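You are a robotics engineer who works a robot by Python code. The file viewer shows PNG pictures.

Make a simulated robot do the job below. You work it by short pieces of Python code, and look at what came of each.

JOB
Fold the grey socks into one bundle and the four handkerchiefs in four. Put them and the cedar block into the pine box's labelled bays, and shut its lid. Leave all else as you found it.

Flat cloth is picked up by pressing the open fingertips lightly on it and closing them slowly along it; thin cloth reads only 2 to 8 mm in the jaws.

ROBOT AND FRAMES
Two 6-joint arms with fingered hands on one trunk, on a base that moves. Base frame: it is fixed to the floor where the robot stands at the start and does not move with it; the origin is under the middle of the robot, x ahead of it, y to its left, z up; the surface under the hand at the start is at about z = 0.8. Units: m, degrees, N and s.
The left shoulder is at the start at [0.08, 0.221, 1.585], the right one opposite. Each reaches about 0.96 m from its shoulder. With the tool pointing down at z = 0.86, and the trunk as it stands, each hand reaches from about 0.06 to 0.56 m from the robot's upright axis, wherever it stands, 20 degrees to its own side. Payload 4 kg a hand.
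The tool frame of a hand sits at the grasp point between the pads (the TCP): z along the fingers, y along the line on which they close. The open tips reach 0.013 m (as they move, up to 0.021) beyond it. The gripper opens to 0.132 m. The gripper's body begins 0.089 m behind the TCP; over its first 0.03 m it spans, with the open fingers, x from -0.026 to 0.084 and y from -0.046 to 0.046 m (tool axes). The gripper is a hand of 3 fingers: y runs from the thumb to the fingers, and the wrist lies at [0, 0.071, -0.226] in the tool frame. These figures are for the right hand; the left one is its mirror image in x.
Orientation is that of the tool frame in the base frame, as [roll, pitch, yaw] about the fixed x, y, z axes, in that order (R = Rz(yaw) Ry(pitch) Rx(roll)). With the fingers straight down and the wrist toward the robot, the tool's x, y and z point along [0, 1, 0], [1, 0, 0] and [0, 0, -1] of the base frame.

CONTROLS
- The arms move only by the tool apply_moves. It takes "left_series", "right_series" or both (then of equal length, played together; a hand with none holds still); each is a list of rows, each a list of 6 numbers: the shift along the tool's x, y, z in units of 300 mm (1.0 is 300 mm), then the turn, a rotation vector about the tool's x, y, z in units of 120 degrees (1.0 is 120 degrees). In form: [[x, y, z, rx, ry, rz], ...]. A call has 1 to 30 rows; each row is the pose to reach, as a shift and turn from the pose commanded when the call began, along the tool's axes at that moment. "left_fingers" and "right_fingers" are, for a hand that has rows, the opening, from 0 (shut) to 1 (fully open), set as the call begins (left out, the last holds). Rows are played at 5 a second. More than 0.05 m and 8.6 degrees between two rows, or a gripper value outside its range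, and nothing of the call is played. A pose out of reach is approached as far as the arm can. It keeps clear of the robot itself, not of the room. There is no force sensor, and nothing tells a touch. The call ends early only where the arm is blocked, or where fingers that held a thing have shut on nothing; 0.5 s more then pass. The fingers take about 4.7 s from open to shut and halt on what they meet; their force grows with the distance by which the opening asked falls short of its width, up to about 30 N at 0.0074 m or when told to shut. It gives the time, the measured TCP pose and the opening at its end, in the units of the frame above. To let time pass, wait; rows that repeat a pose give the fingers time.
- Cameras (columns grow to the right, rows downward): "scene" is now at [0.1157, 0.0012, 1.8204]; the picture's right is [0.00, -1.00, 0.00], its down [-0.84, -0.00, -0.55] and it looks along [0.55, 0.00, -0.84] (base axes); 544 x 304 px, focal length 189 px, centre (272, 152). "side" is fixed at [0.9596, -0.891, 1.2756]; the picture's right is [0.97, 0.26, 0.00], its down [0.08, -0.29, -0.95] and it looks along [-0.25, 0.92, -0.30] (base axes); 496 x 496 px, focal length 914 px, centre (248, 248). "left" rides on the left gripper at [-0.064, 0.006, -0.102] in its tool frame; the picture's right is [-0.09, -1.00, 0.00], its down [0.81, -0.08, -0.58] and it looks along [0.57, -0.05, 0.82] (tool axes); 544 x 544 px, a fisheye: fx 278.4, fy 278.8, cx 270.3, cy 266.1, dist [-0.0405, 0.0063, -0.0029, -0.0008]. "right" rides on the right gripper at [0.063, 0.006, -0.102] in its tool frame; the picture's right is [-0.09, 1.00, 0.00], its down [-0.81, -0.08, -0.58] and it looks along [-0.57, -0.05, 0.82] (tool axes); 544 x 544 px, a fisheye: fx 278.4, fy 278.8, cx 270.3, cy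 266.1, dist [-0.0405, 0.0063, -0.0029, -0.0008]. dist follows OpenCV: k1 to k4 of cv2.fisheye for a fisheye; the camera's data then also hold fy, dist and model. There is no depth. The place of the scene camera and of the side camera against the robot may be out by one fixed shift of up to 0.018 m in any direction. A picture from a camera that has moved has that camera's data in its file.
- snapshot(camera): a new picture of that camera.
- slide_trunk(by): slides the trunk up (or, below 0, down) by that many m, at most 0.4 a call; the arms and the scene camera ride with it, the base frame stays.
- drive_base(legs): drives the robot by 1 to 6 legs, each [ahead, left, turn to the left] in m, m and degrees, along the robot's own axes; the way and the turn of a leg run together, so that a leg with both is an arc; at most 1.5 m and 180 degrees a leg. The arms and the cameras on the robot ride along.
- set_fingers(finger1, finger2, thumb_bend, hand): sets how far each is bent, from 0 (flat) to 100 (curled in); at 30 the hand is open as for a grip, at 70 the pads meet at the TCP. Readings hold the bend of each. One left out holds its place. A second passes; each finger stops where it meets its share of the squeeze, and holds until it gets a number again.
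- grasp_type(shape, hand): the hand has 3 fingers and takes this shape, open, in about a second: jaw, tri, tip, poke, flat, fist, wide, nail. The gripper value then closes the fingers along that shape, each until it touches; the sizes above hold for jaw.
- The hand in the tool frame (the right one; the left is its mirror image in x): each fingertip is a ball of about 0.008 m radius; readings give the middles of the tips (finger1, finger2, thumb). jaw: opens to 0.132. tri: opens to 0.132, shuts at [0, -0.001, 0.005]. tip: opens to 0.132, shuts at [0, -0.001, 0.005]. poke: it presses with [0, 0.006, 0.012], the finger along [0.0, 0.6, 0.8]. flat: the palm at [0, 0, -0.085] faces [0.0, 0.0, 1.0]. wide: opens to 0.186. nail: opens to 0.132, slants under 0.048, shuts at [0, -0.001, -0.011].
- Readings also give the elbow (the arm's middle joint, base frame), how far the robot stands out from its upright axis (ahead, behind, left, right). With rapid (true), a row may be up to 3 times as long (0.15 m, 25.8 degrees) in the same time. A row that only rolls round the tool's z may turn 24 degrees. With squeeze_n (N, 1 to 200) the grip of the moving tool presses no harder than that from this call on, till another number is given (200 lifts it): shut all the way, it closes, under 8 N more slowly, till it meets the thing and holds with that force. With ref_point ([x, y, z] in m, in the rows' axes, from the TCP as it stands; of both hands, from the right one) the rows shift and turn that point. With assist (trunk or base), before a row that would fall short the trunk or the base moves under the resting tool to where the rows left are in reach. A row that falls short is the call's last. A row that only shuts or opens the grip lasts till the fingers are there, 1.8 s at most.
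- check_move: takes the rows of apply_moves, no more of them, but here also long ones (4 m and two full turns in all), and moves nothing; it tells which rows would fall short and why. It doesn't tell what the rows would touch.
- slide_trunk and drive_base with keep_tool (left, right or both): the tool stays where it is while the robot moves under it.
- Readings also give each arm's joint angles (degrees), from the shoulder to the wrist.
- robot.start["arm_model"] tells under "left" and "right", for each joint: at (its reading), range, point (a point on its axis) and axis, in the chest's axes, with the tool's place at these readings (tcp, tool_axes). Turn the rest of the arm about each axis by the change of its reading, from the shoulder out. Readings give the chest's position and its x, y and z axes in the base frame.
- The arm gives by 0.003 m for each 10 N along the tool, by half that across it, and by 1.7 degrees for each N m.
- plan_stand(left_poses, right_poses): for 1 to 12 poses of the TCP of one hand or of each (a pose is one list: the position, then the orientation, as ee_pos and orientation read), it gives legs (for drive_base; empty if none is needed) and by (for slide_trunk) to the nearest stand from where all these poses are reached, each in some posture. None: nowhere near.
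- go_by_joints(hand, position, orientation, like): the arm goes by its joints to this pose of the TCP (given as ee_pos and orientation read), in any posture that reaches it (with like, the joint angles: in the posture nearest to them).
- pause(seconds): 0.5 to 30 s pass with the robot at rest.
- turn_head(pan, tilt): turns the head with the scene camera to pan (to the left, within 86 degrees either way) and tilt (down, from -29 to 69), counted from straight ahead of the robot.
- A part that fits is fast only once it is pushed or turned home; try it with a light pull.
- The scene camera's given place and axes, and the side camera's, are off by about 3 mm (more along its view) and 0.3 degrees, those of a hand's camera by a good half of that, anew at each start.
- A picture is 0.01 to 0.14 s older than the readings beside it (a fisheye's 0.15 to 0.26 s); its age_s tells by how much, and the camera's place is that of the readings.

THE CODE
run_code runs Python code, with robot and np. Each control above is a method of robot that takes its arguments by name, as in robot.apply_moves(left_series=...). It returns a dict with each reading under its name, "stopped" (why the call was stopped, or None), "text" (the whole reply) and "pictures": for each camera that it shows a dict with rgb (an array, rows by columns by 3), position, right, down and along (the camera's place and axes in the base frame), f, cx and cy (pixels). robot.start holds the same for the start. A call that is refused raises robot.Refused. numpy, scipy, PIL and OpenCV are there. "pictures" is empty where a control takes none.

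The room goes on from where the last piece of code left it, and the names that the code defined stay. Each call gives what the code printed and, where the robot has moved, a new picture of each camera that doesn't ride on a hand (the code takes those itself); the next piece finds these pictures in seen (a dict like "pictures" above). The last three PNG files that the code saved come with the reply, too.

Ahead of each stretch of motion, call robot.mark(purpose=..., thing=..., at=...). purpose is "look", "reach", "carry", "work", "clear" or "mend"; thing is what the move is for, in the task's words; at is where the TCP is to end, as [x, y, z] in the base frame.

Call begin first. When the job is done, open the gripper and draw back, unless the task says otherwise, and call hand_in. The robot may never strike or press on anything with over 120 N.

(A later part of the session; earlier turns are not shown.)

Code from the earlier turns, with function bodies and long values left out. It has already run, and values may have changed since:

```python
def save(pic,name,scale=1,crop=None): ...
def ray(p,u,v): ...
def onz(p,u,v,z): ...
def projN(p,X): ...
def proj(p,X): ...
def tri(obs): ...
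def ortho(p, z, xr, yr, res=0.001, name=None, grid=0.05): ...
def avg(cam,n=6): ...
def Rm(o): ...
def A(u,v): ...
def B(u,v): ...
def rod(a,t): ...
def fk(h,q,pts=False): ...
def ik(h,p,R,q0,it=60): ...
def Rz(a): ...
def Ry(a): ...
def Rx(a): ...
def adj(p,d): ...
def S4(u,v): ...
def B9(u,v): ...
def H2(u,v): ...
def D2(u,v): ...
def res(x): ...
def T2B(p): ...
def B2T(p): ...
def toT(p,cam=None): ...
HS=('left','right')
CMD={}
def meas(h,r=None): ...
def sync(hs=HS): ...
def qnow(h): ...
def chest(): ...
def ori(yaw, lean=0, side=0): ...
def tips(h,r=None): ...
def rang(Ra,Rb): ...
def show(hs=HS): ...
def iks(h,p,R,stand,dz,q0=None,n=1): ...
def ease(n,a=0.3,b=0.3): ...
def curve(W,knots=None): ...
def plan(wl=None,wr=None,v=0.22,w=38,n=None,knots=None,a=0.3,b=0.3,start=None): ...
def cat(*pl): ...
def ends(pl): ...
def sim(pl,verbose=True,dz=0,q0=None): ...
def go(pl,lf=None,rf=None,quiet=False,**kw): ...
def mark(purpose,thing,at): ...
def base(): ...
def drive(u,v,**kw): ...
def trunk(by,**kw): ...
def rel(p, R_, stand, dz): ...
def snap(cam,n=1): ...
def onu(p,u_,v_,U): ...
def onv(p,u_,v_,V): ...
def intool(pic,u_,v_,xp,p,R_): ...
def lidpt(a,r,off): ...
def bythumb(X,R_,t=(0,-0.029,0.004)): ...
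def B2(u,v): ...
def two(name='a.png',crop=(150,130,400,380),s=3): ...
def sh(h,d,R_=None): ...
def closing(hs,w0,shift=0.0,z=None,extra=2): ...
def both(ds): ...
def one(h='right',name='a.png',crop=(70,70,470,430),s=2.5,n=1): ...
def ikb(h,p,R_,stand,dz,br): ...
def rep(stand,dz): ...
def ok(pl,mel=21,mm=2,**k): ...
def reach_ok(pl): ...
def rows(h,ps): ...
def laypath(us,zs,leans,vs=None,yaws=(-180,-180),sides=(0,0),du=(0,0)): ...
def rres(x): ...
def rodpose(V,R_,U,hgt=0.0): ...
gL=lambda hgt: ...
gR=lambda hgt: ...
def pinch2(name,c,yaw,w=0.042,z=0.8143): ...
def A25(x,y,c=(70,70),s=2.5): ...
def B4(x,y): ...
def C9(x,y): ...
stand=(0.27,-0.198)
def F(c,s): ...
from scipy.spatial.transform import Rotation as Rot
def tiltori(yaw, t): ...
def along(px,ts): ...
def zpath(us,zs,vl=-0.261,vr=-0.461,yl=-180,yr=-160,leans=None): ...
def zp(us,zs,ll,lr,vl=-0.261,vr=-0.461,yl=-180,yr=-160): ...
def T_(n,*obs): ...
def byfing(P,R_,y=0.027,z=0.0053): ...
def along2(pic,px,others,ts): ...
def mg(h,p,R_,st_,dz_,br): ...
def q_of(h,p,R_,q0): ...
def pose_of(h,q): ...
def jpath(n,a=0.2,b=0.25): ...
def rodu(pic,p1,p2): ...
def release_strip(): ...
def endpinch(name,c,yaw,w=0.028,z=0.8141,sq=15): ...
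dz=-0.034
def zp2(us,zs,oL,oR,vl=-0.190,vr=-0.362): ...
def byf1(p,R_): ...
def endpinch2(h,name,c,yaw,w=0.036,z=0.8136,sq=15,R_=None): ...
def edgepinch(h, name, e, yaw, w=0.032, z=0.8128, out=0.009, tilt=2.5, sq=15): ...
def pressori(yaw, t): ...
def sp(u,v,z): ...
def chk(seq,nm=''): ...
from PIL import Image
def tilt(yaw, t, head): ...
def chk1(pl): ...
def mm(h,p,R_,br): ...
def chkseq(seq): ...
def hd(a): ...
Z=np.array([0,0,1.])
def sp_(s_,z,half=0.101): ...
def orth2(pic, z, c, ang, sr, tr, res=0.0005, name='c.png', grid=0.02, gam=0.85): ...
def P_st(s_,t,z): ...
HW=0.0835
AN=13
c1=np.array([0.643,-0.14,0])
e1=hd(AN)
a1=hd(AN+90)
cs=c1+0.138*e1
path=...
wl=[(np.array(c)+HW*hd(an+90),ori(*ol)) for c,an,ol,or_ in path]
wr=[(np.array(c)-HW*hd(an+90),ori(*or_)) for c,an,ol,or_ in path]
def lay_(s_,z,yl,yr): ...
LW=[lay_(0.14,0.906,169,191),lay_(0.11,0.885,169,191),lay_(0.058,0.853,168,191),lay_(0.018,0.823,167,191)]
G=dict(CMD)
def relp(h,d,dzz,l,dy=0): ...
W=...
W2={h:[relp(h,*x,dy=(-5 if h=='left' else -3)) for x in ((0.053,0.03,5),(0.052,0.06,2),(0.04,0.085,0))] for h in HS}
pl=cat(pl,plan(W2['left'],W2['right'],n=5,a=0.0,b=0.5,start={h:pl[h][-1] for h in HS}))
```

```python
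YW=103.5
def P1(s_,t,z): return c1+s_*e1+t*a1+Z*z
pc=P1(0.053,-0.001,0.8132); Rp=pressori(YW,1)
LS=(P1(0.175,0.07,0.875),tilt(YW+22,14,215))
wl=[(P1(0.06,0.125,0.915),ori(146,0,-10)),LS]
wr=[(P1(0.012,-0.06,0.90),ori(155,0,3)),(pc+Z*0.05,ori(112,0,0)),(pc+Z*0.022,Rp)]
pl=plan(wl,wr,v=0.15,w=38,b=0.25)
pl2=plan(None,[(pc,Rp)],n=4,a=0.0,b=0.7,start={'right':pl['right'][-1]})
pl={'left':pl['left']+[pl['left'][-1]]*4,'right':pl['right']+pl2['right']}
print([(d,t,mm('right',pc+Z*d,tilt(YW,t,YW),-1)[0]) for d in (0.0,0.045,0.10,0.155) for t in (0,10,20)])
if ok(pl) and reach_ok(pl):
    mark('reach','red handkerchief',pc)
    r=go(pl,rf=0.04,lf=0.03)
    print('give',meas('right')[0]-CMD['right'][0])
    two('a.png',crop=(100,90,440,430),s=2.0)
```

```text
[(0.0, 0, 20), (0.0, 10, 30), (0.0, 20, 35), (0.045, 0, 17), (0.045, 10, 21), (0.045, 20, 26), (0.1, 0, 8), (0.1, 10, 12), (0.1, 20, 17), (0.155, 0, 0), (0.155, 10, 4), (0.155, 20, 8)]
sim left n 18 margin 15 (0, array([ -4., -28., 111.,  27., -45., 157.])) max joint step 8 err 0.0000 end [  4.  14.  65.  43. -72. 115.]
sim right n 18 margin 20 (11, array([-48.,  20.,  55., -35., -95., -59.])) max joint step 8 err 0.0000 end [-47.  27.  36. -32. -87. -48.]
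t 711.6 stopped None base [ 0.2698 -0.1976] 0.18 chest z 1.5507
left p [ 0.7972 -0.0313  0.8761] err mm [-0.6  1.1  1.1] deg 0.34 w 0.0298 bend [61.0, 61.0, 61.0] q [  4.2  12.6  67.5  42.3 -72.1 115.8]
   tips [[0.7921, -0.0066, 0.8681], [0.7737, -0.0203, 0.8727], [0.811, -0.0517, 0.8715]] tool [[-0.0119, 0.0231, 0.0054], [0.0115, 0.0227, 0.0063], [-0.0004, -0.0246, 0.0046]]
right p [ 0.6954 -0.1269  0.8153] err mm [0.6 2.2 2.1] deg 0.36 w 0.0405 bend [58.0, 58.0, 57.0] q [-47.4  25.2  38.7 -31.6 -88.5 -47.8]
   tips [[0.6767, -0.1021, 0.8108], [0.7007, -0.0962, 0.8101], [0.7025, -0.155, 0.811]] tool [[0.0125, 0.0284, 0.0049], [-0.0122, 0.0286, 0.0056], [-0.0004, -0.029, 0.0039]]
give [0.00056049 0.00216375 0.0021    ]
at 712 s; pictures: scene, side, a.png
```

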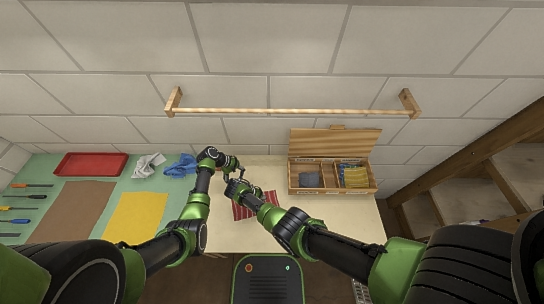

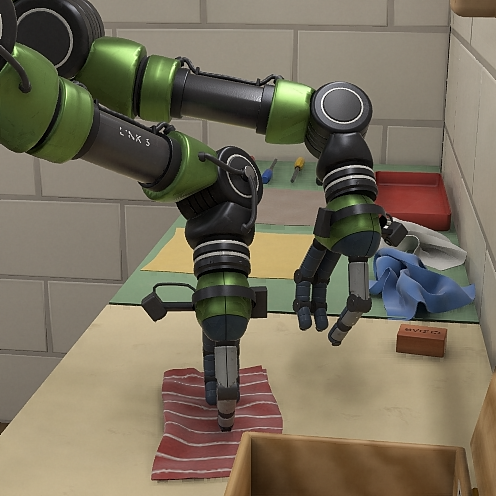

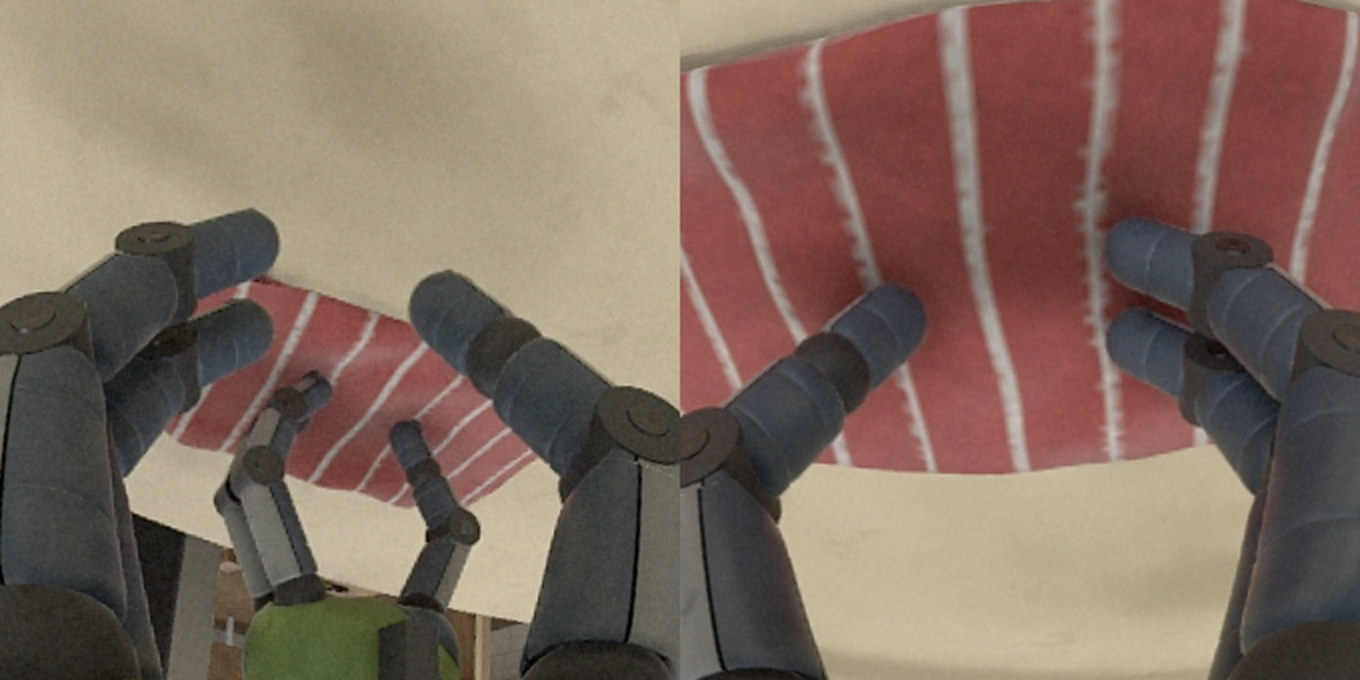

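```python
mark('work','red handkerchief',pc)
r=go(closing(['right'],0.04,0,z=0.8126,extra=1),rf=0,squeeze_n=15)
pR=one('right','a.png',crop=(100,70,440,410),s=2.7,n=2)
pL=one('left','b.png',crop=(100,170,440,400),s=3.5,n=2)
s=snap('side',2); Image.fromarray(s['rgb'][330:496,130:330]).resize((1000,830),Image.LANCZOS).save('c.png')
```

```text
t 715.6 stopped None base [ 0.2698 -0.1976] 0.18 chest z 1.5507
right p [ 0.6966 -0.125   0.8164] err mm [1.7 4.  3.8] deg 0.39 w 0.0 bend [70.0, 71.0, 70.0] q [-47.4  25.2  38.9 -31.5 -88.5 -47.9]
   tips [[0.6836, -0.1227, 0.8109], [0.7073, -0.1173, 0.8106], [0.6984, -0.133, 0.8108]] tool [[0.0121, 0.0051, 0.0055], [-0.0122, 0.0049, 0.006], [0.0001, -0.0083, 0.0054]]
at 717 s; pictures: scene, side, a.png, b.png, c.png
```

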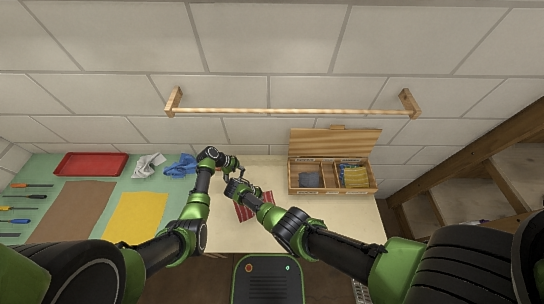

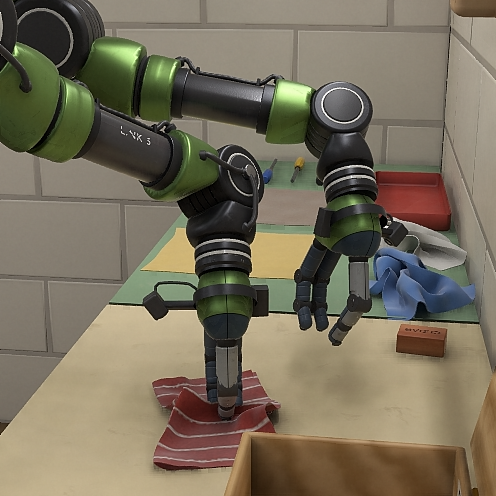

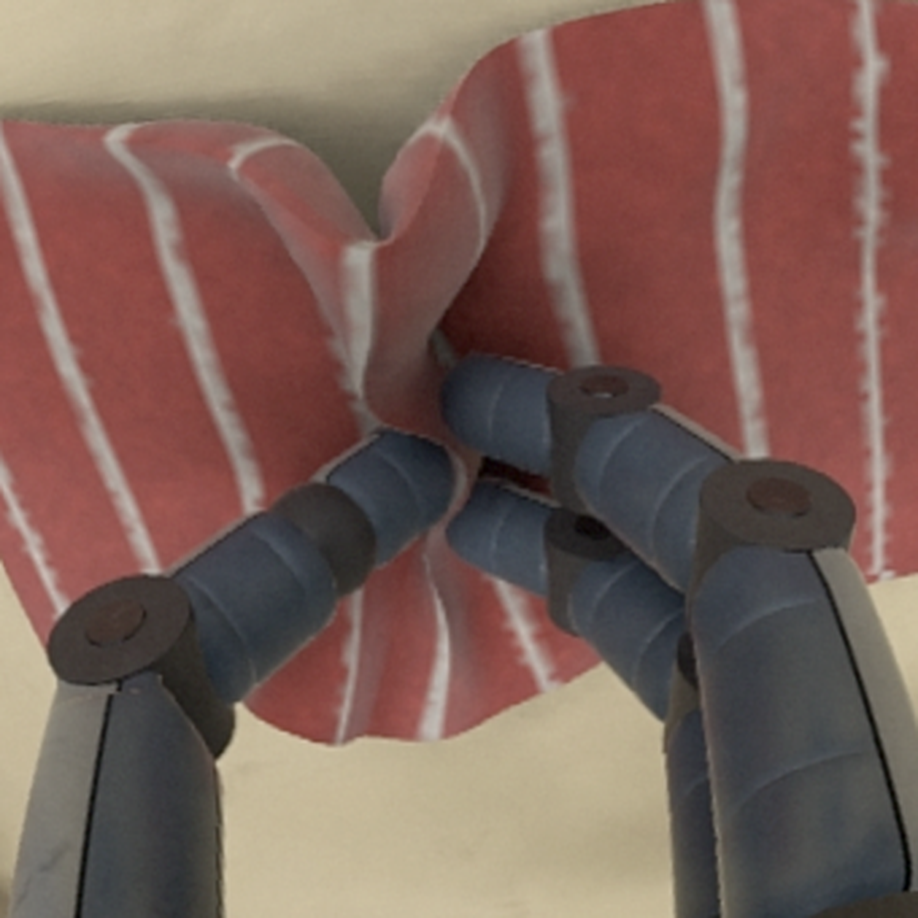

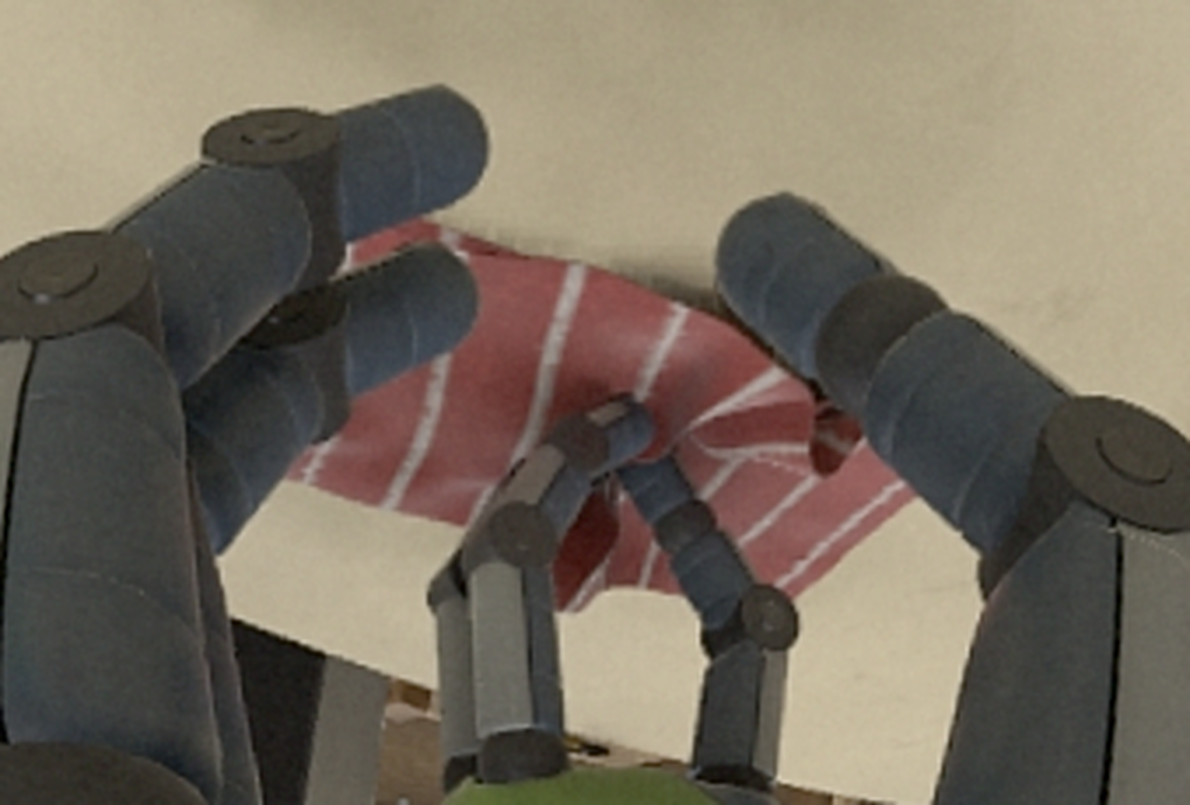

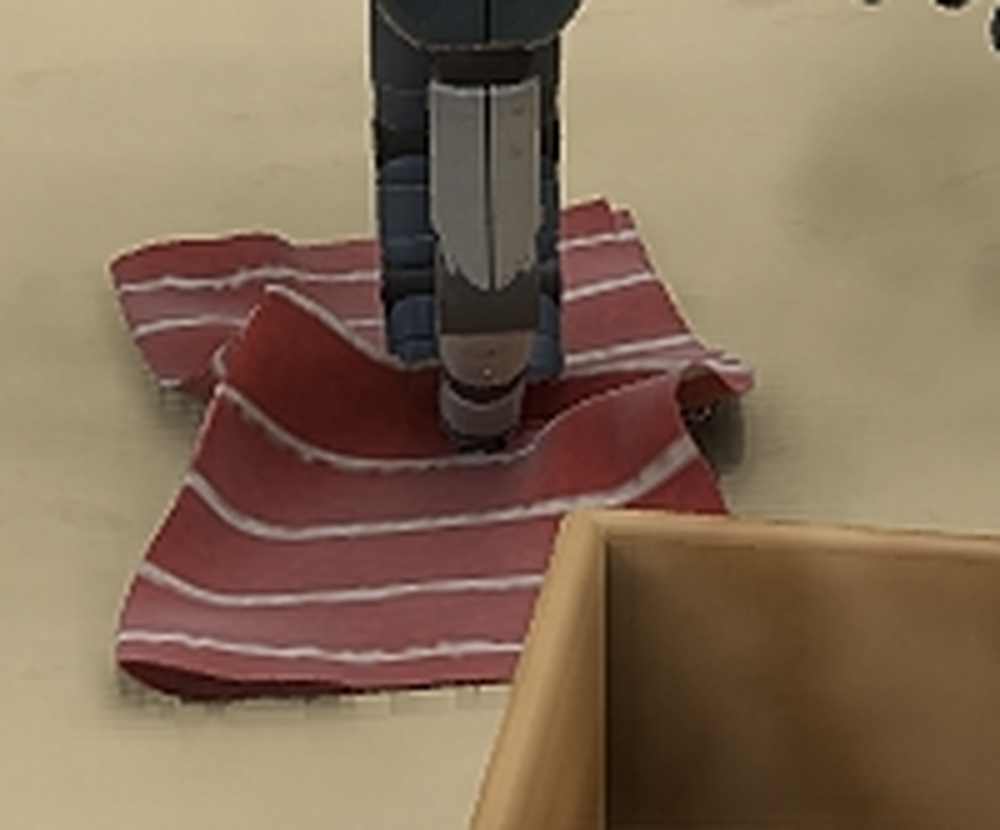

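```python
pl=plan(None,[(pc+Z*0.038,ori(YW))],v=0.05,a=0.4,b=0.4)
mark('work','red handkerchief',pl['right'][-1][0])
r=go(pl)
pR=one('right','a.png',crop=(100,40,440,380),s=2.7,n=2)
pL=one('left','b.png',crop=(130,190,440,400),s=3.8,n=3)
s=snap('side',2); Image.fromarray(s['rgb'][330:496,130:330]).resize((1000,830),Image.LANCZOS).save('c.png')
```

```text
t 718.8 stopped None base [ 0.2698 -0.1976] 0.18 chest z 1.5507
right p [ 0.6951 -0.1273  0.8519] err mm [0.2 1.7 0.7] deg 0.30 w 0.0 bend [71.0, 71.0, 70.0] q [-47.7  21.   52.1 -32.3 -97.2 -52.8]
   tips [[0.6821, -0.1252, 0.8464], [0.7058, -0.1198, 0.8459], [0.6967, -0.1343, 0.8482]] tool [[0.0121, 0.0051, 0.0055], [-0.0122, 0.0049, 0.006], [0.0, -0.0071, 0.0037]]
at 719 s; pictures: scene, side, a.png, b.png, c.png
```

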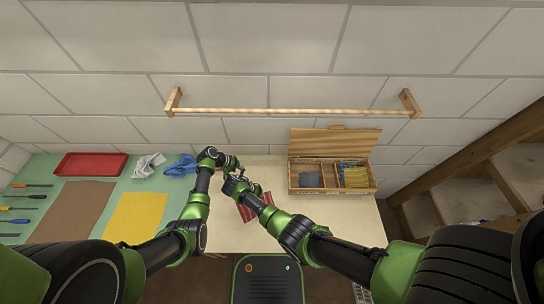

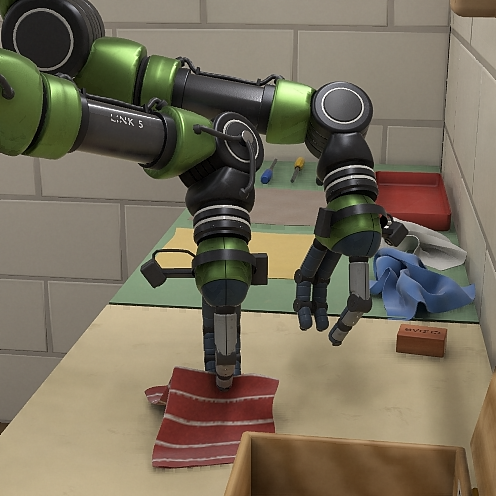

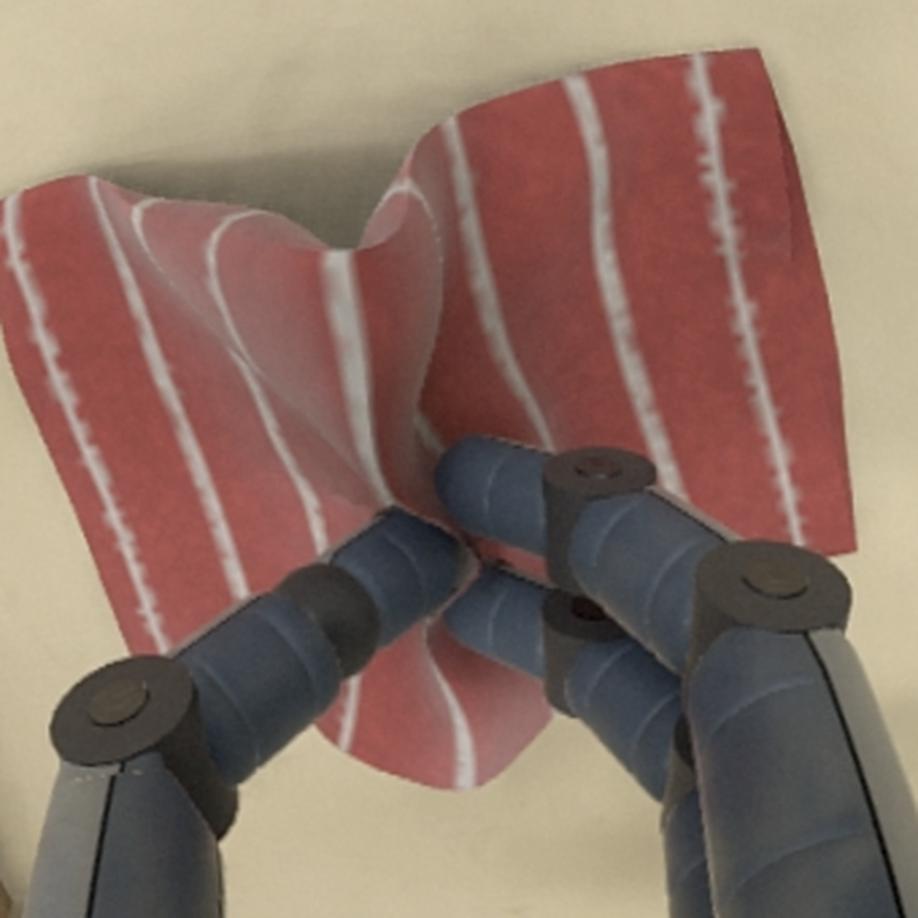

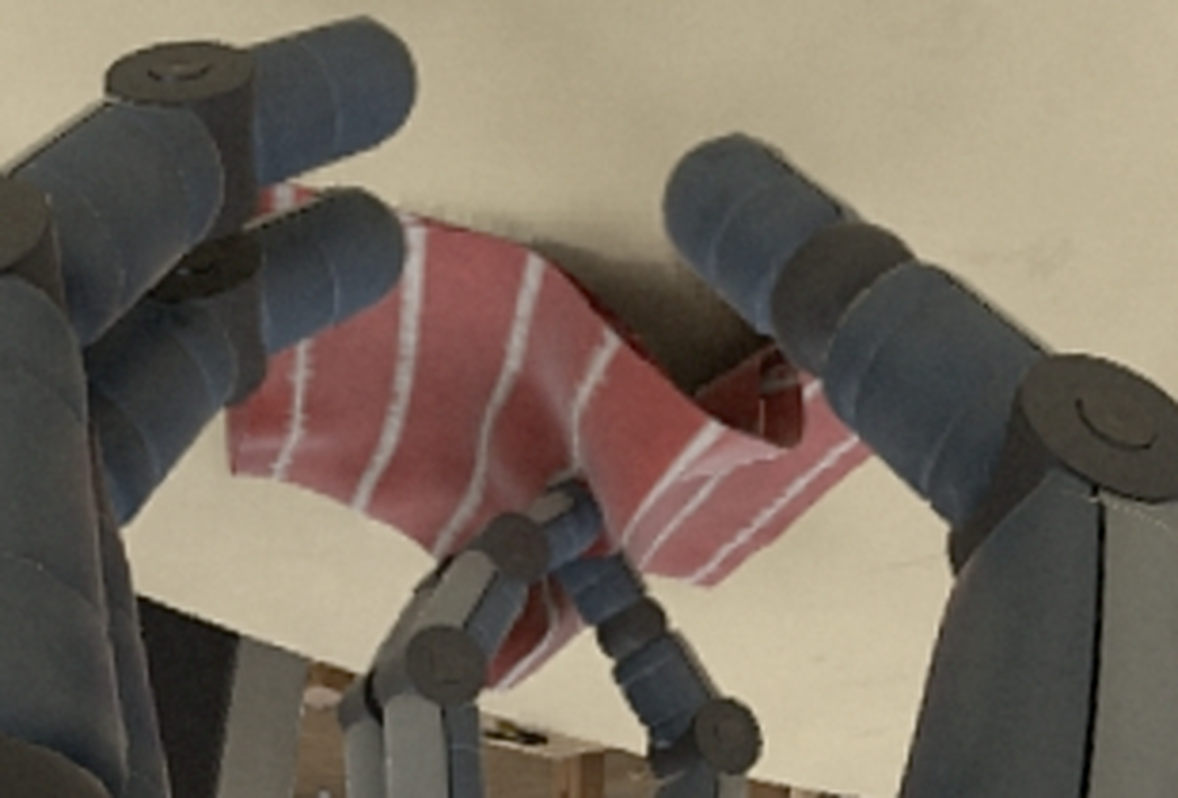

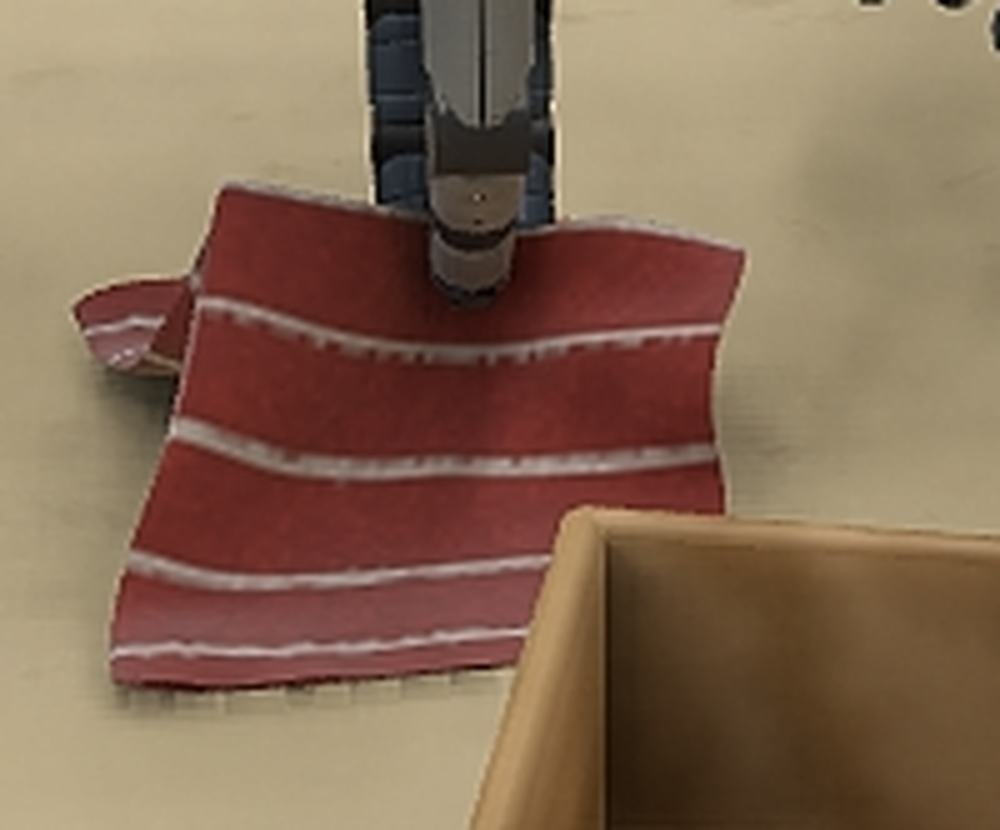

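```python
pL=snap('left',16); im=pL['rgb'][245:325,262:352].astype(float); im=(255*(np.clip(im/200,0,1))**0.55).astype(np.uint8); Image.fromarray(im).resize((1080,960),Image.BICUBIC).save('b.png')
fl=F((130,190),3.8); fr=F((100,40),2.7); fs=F((130,330),5)
T_('far ridge',(pL,*fl(716,425)),(pR,*fr(466,790)))
T_('far ridge2',(pL,*fl(790,445)),(s,*fs(744,252)))
T_('near ridge',(pR,*fr(338,250)),(s,*fs(226,187)))
print(pL['position'])
```

```text
far ridge [ 0.755 -0.117  0.844] [0.0018 0.0018]
far ridge2 [ 0.756 -0.129  0.849] [0.0064 0.0064]
near ridge [ 0.645 -0.148  0.87 ] [0.0002 0.0002]
[0.86348569 0.02347065 0.96      ]
at 719 s; pictures: b.png
```

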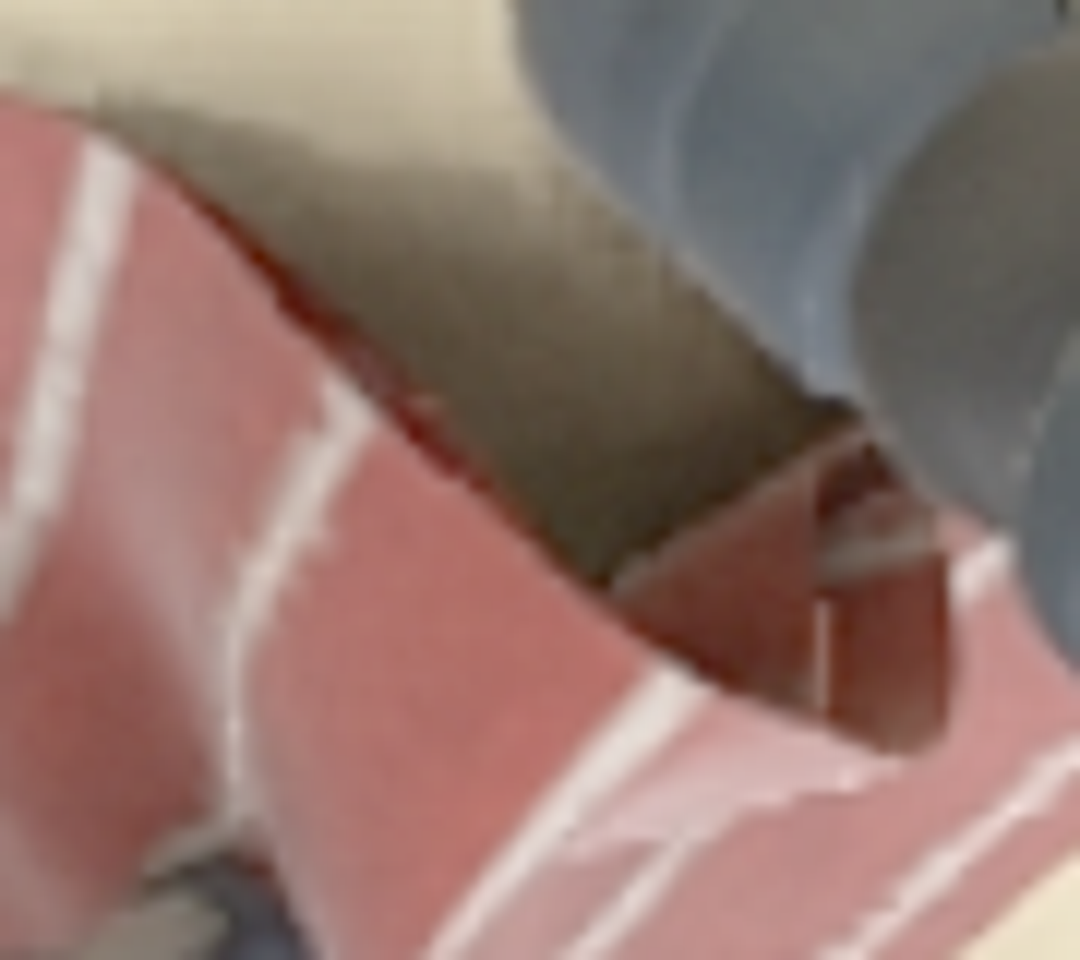

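```python
pl=plan(None,[(pc+Z*0.09,tilt(YW,7,YW)),(pc+Z*0.145+np.array([0,-0.015,0]),tilt(YW+3,16,YW-15))],v=0.07,a=0.3,b=0.4)
if ok(pl) and reach_ok(pl):
    mark('work','red handkerchief',pl['right'][-1][0])
    r=go(pl,squeeze_n=20)
    pR=one('right','a.png',crop=(100,40,440,380),s=2.7,n=2)
    pL=one('left','b.png',crop=(160,220,440,470),s=3.6,n=3)
    s=snap('side',2); Image.fromarray(s['rgb'][240:440,130:330]).resize((1000,1000),Image.LANCZOS).save('c.png')
```

```text
sim right n 11 margin 11 (6, array([ -43.,   12.,   80.,  -27., -104.,  -65.])) max joint step 5 err 0.0000 end [ -41.    7.   91.  -25. -103.  -69.]
t 721.3 stopped None base [ 0.2698 -0.1976] 0.18 chest z 1.5507
right p [ 0.695  -0.1432  0.9593] err mm [0.2 0.9 1.1] deg 0.17 w 0.0 bend [71.0, 71.0, 70.0] q [ -40.9    6.6   91.9  -25.2 -103.8  -68.9]
   tips [[0.6818, -0.1408, 0.9541], [0.7045, -0.1343, 0.9561], [0.6971, -0.1487, 0.9539]] tool [[0.0124, 0.0046, 0.0056], [-0.0112, 0.0046, 0.0056], [0.0, -0.0071, 0.0037]]
at 722 s; pictures: scene, side, a.png, b.png, c.png
```

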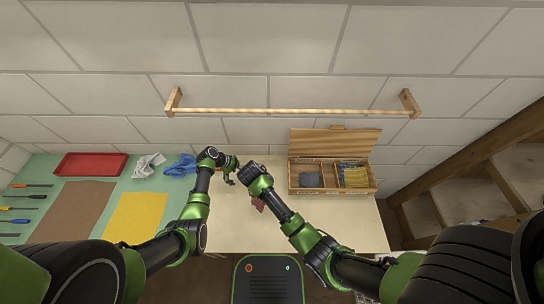

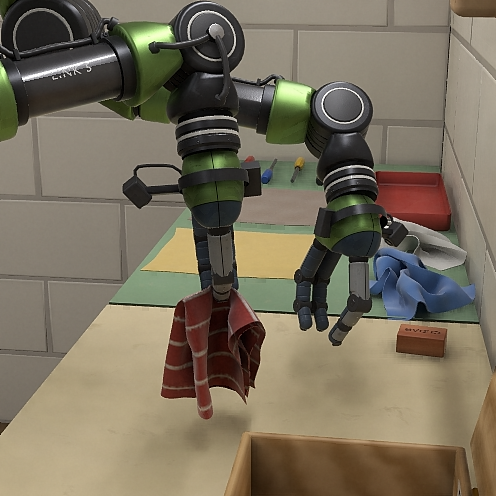

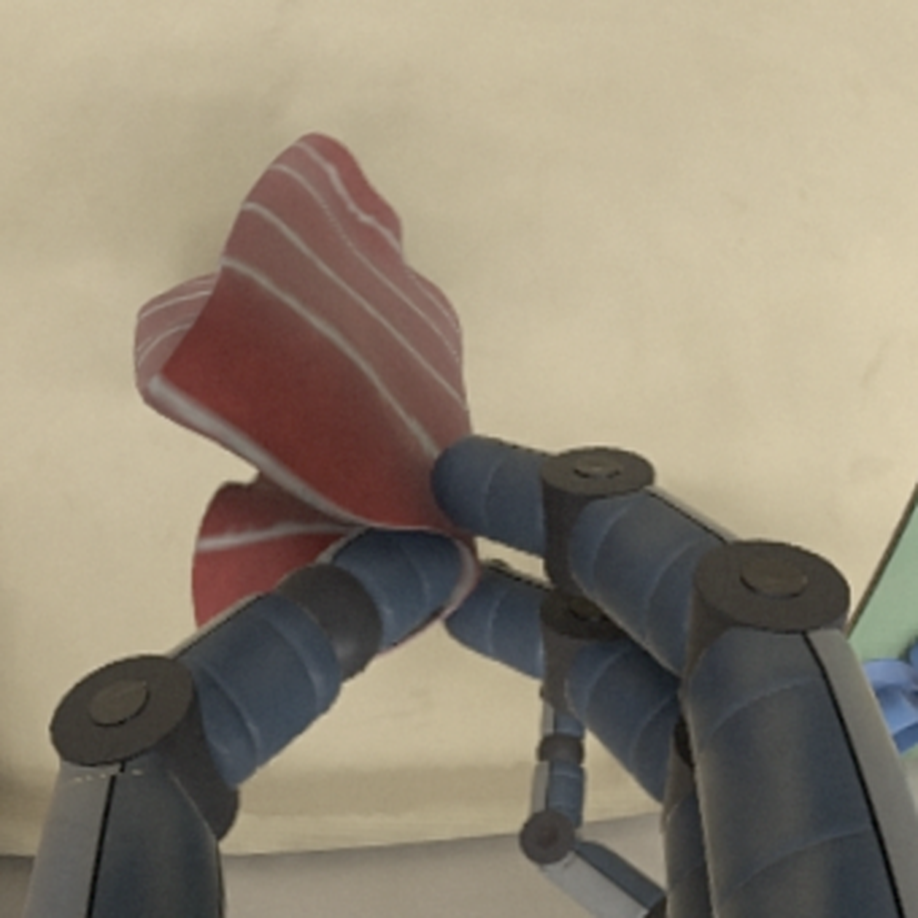

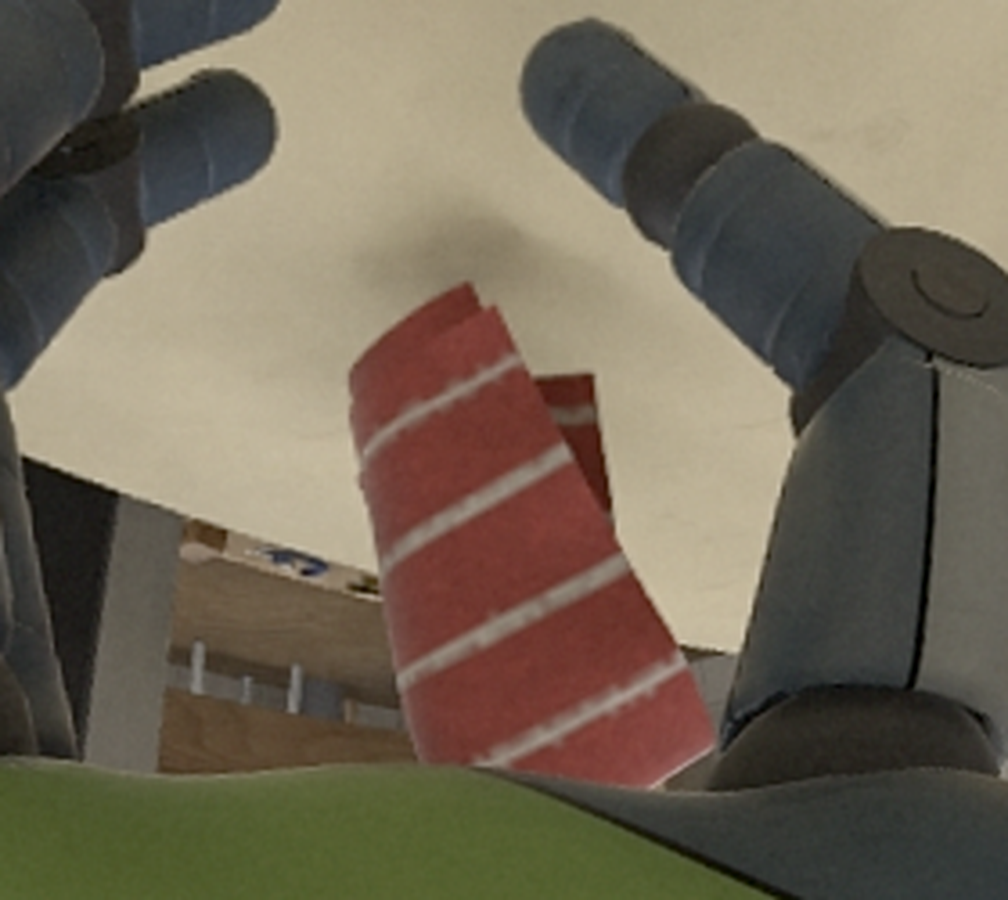

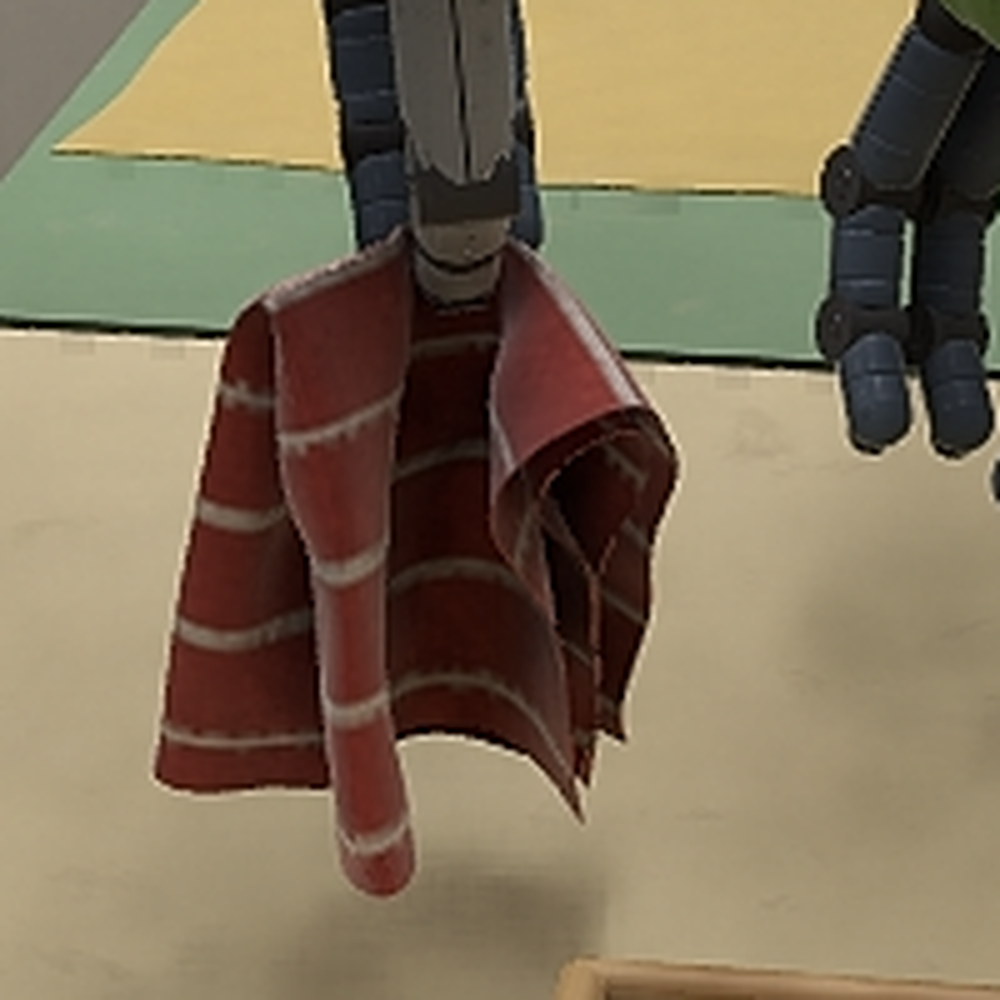

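```python
LA=((0.655,0.95,0),(0.715,0.925,0),(0.765,0.911,0),(0.80,0.895,2),(0.84,0.88,5),(0.872,0.872,10))
for sv in (-0.198,-0.33,-0.405):
  for yaw,sd in ((180,0),(180,10),(180,-10),(170,0),(170,10),(160,0),(160,10),(150,0),(150,10)):
    print(sv,yaw,sd,[round(ikb('right',(u,-0.665,z),ori(yaw,l,sd),(0.27,sv),dz,-1)[0]) for u,z,l in LA])
```

```text
-0.198 180 0 [-58, -54, -52, -53, -56, -65]
-0.198 180 10 [-57, -55, -54, -56, -60, -69]
-0.198 180 -10 [-58, -52, -49, -49, -52, -60]
-0.198 170 0 [-47, -42, -39, -39, -41, -48]
-0.198 170 10 [-47, -44, -41, -43, -46, -53]
-0.198 160 0 [-35, -29, -24, -23, -23, -27]
-0.198 160 10 [-36, -31, -28, -28, -30, -35]
-0.198 150 0 [-21, -14, -9, -7, -4, -4]
-0.198 150 10 [-23, -18, -14, -13, -13, -15]
-0.33 180 0 [-38, -34, -31, -32, -33, -38]
-0.33 180 10 [-43, -39, -37, -38, -40, -46]
-0.33 180 -10 [-31, -27, -24, -23, -23, -26]
-0.33 170 0 [-24, -19, -16, -15, -15, -17]
-0.33 170 10 [-30, -25, -23, -23, -24, -28]
-0.33 160 0 [-9, -4, -1, 1, 4, 6]
-0.33 160 10 [-16, -11, -8, -7, -6, -7]
-0.33 150 0 [7, 11, 14, 17, 21, 26]
-0.33 150 10 [-2, 3, 7, 9, 11, 14]
-0.405 180 0 [-19, -17, -16, -16, -17, -19]
-0.405 180 10 [-28, -25, -24, -25, -27, -31]
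-0.405 180 -10 [-8, -8, -8, -7, -6, -4]
-0.405 170 0 [-4, -2, -1, 0, 2, 4]
-0.405 170 10 [-14, -11, -9, -9, -9, -10]
-0.405 160 0 [12, 13, 15, 17, 20, 25]
-0.405 160 10 [2, 5, 6, 8, 9, 12]
-0.405 150 0 [26, 27, 28, 31, 35, 42]
-0.405 150 10 [16, 19, 21, 23, 26, 30]
at 722 s; pictures: none, as the robot has not moved
```

```python
s=snap('side',6); Image.fromarray(s['rgb'][310:370,385:465]).resize((1120,840),Image.BICUBIC).save('b.png')
s2=snap('scene',10); ortho(s2,0.829,(0.84,1.0),(0.0,0.2),0.0002,'c.png',0.02)
for dzz in (dz,dz-0.08,dz-0.14):
  for yaw,t in ((180,25),(170,25),(165,25),(165,35),(160,20),(160,30),(155,25)):
    print(round(dzz,3),yaw,t,'place',[round(ikb('left',(0.84,-0.533,z),tilt(yaw,t,yaw+90),(0.27,-0.405),dzz,1)[0]) for z in (0.83,0.93)],'pick',[round(ikb('left',(0.91,0.09,z),tilt(173,t,263),stand,dzz,1)[0]) for z in (0.825,0.9)])
```

```text
-0.034 180 25 place [-60, -51] pick [-99, 29]
-0.034 170 25 place [-7, -31] pick [-99, 29]
-0.034 165 25 place [-99, -22] pick [-99, 29]
-0.034 165 35 place [-99, -10] pick [-99, 7]
-0.034 160 20 place [-99, -18] pick [-99, 28]
-0.034 160 30 place [-99, -7] pick [-99, 21]
-0.034 155 25 place [-99, -4] pick [-99, 29]
-0.114 180 25 place [-52, -49] pick [31, 18]
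-0.114 170 25 place [-30, -34] pick [31, 18]
-0.114 165 25 place [-20, -27] pick [31, 18]
-0.114 165 35 place [-6, -21] pick [12, 22]
-0.114 160 20 place [-16, -22] pick [27, 17]
-0.114 160 30 place [-4, -17] pick [23, 20]
-0.114 155 25 place [-1, -13] pick [31, 18]
-0.174 180 25 place [-50, -49] pick [20, 12]
-0.174 170 25 place [-33, -36] pick [20, 12]
-0.174 165 25 place [-25, -29] pick [20, 12]
-0.174 165 35 place [-17, -26] pick [25, 13]
-0.174 160 20 place [-20, -24] pick [19, 11]
-0.174 160 30 place [-13, -21] pick [22, 12]
-0.174 155 25 place [-9, -17] pick [20, 12]
at 722 s; pictures: b.png, c.png
```

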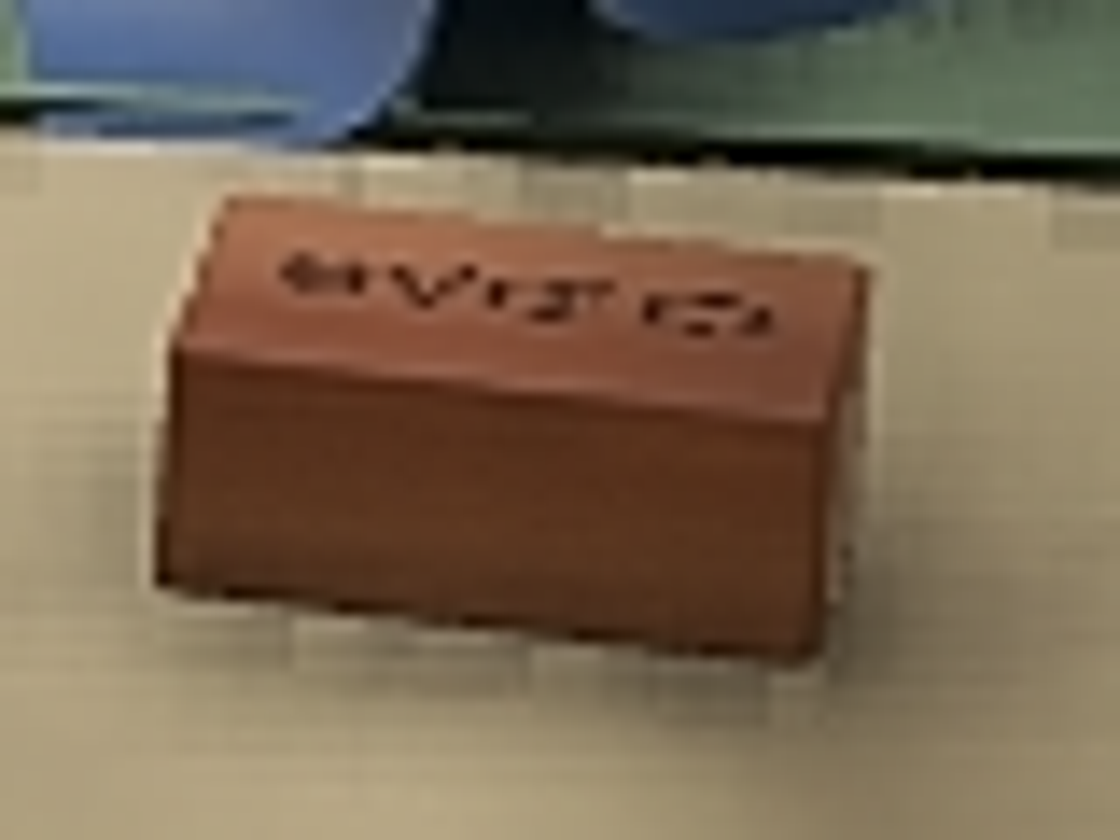

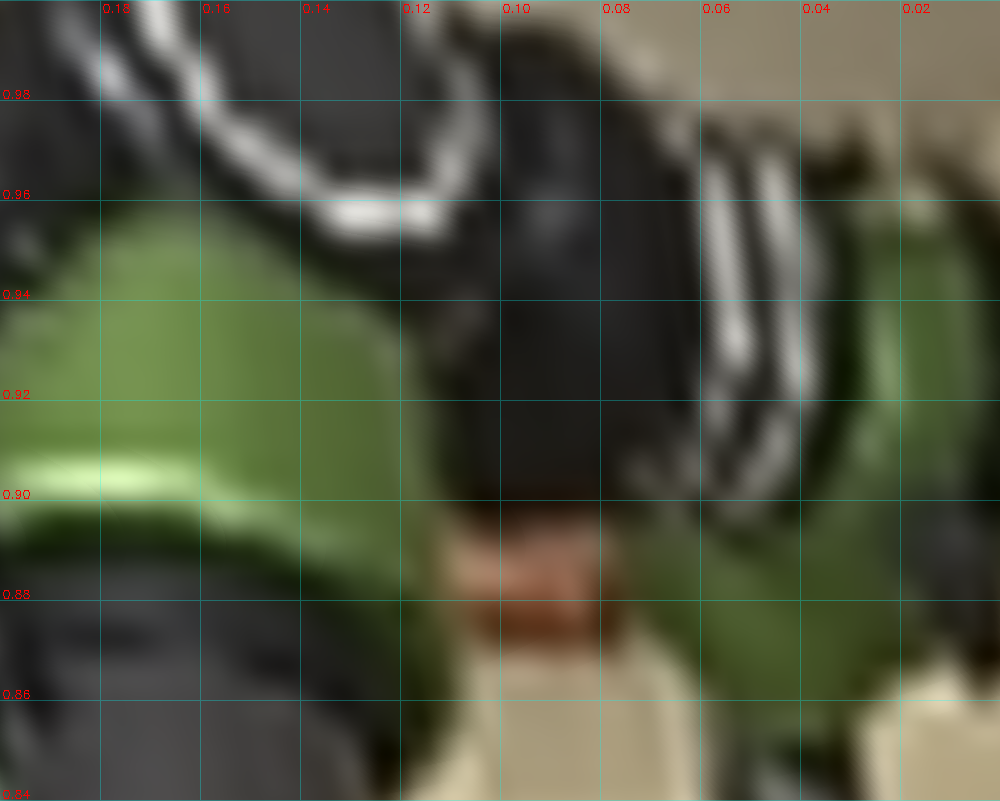

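```python
fs=F((385,310),14)
b1=onz(s,*fs(157,585),0.801); b2=onz(s,*fs(820,660),0.801); print(b1.round(4),b2.round(4),np.linalg.norm(b2-b1),np.degrees(np.arctan2(*(b2-b1)[[1,0]])))
t1=onv(s,*fs(172,348),b1[1]); t2=onv(s,*fs(828,425),b2[1]); print(t1.round(4),t2.round(4))
zt=(t1[2]+t2[2])/2
t3=onz(s,*fs(868,268),zt); t4=onz(s,*fs(228,198),zt); print(t3.round(4),t4.round(4),np.linalg.norm(t3-t2),np.linalg.norm(t4-t1),((t1+t2+t3+t4)/4).round(4))
print('wall',[onz(s,*px,0.801).round(3) for px in ((479,323),(487,380))])
for dzz in (dz,dz-0.06,dz-0.10,dz-0.14):
  print(round(dzz,3),'neg place',[(yaw,t,[round(ikb('left',(0.84,-0.533,z),tilt(yaw,t,yaw+90),(0.27,-0.405),dzz,-1)[0]) for z in (0.826,0.93)]) for yaw,t in ((-180,0),(-180,10),(-180,20))],
   'pick along',[(t,round(ikb('left',(0.91,0.09,0.82),tilt(173,t,263),stand,dzz,1)[0])) for t in (0,10,20)],
   'pick across',[(t,round(ikb('left',(0.91,0.09,0.82),tilt(-97,t,-7),stand,dzz,-1)[0])) for t in (10,20)],
   'R lay',[round(ikb('right',(u,-0.665,z),ori(166,l,-10),(0.27,-0.405),dzz,-1)[0]) for u,z,l in LA])
```

```text
[0.8767 0.0804 0.801 ] [0.9349 0.0717 0.801 ] 0.05886443698557404 -8.468532553397196
[0.877  0.0804 0.8241] [0.9343 0.0717 0.8236]
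[0.9399 0.1083 0.8239] [0.8825 0.1176 0.8239] 0.03702640238115174 0.03762086801702446 [0.9084 0.0945 0.8239]
wall [array([0.989, 0.191, 0.801]), array([0.982, 0.011, 0.801])]
-0.034 neg place [(-180, 0, [-99, 39]), (-180, 10, [-99, 41]), (-180, 20, [10, 38])] pick along [(0, 18), (10, 4), (20, -99)] pick across [(10, -99), (20, 22)] R lay [14, 14, 14, 16, 20, 26]
-0.094 neg place [(-180, 0, [24, 38]), (-180, 10, [34, 37]), (-180, 20, [38, 35])] pick along [(0, 17), (10, 25), (20, 27)] pick across [(10, 35), (20, 44)] R lay [9, 9, 9, 11, 13, 17]
-0.134 neg place [(-180, 0, [38, 34]), (-180, 10, [42, 34]), (-180, 20, [38, 34])] pick along [(0, 14), (10, 19), (20, 25)] pick across [(10, 42), (20, 49)] R lay [6, 6, 7, 8, 10, 13]
-0.174 neg place [(-180, 0, [40, 31]), (-180, 10, [38, 32]), (-180, 20, [36, 33])] pick along [(0, 12), (10, 16), (20, 19)] pick across [(10, 37), (20, 44)] R lay [4, 4, 4, 6, 7, 9]
at 722 s; pictures: none, as the robot has not moved
```

```python
BC=np.array([0.9084,0.0945,0.8158]); BH=-8.5; RB=tilt(BH-90,21,BH)
PB=BC+0.003*hd(BH)-0.005*RB[:,2]
pre=PB+np.array([-0.012,0.002,0.05])
ys=(92,52,12,-28,-66,BH-90); ts=(8,24,33,33,27,21)
p0=CMD['left'][0]
wl=[(p0+(pre-p0)*np.array([k,min(1,k*1.25),k])+Z*0.035*np.sin(np.pi*k),tilt(y,t,BH)) for k,y,t in zip(np.arange(1,7)/6,ys,ts)]
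r0=CMD['right'][0]; r1=np.array([0.65,-0.458,0.962])
wr=[(r0+(r1-r0)*k,ori(106.5+(165-106.5)*k,0,16-22*k)) for k in np.arange(1,7)/6]
pl=plan(wl,wr,v=0.13,w=80,a=0.25,b=0.3,knots=np.linspace(0,1,7))
print(len(pl['left']),max(rang(a[1],b[1]) for a,b in zip(pl['right'][:-1],pl['right'][1:])))
if ok(pl) and reach_ok(pl):
    mark('reach','cedar block',PB)
    r=go(pl,lf=0.056,rapid=True)
    pL=one('left','a.png',crop=(120,100,420,400),s=3.0,n=3)
    pR=one('right','c.png',crop=(100,40,440,380),s=2.7,n=2)
    s=snap('side',3); Image.fromarray(s['rgb'][200:400,296:496]).resize((1000,1000),Image.LANCZOS).save('b.png')
```

```text
21 3.7219378852037175
sim left n 21 margin 18 (8, array([  8.,  10.,  77.,  21., -97.,  17.])) max joint step 15 err 0.0000 end [  2.  15.  61. -44. -57. -74.]
sim right n 21 margin 10 (20, array([  -1.,  -23.,  118.,  -18.,  -57., -162.])) max joint step 7 err 0.0000 end [  -1.  -23.  118.  -18.  -57. -162.]
t 727.1 stopped None base [ 0.2698 -0.1976] 0.18 chest z 1.5507
left p [0.8973 0.0977 0.8725] err mm [-0.3  1.4  2. ] deg 0.13 w 0.0555 bend [53.0, 53.0, 53.0] q [  2.1  14.6  62.5 -43.6 -57.5 -75.1]
   tips [[0.883, 0.0642, 0.8639], [0.9049, 0.0602, 0.8719], [0.904, 0.134, 0.8686]] tool [[-0.0117, 0.0353, 0.0047], [0.0119, 0.036, 0.0052], [-0.0002, -0.0369, 0.0041]]
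right p [ 0.6499 -0.4579  0.9629] err mm [-0.1  0.1  0.9] deg 0.26 w 0.0 bend [71.0, 71.0, 70.0] q [  -0.7  -23.6  118.9  -17.6  -56.5 -161.8]
   tips [[0.6422, -0.4692, 0.9584], [0.6483, -0.4466, 0.9561], [0.6558, -0.4596, 0.9593]] tool [[0.0124, 0.0046, 0.0056], [-0.0112, 0.0046, 0.0056], [-0.0003, -0.0061, 0.0038]]
at 727 s; pictures: scene, side, a.png, c.png, b.png
```

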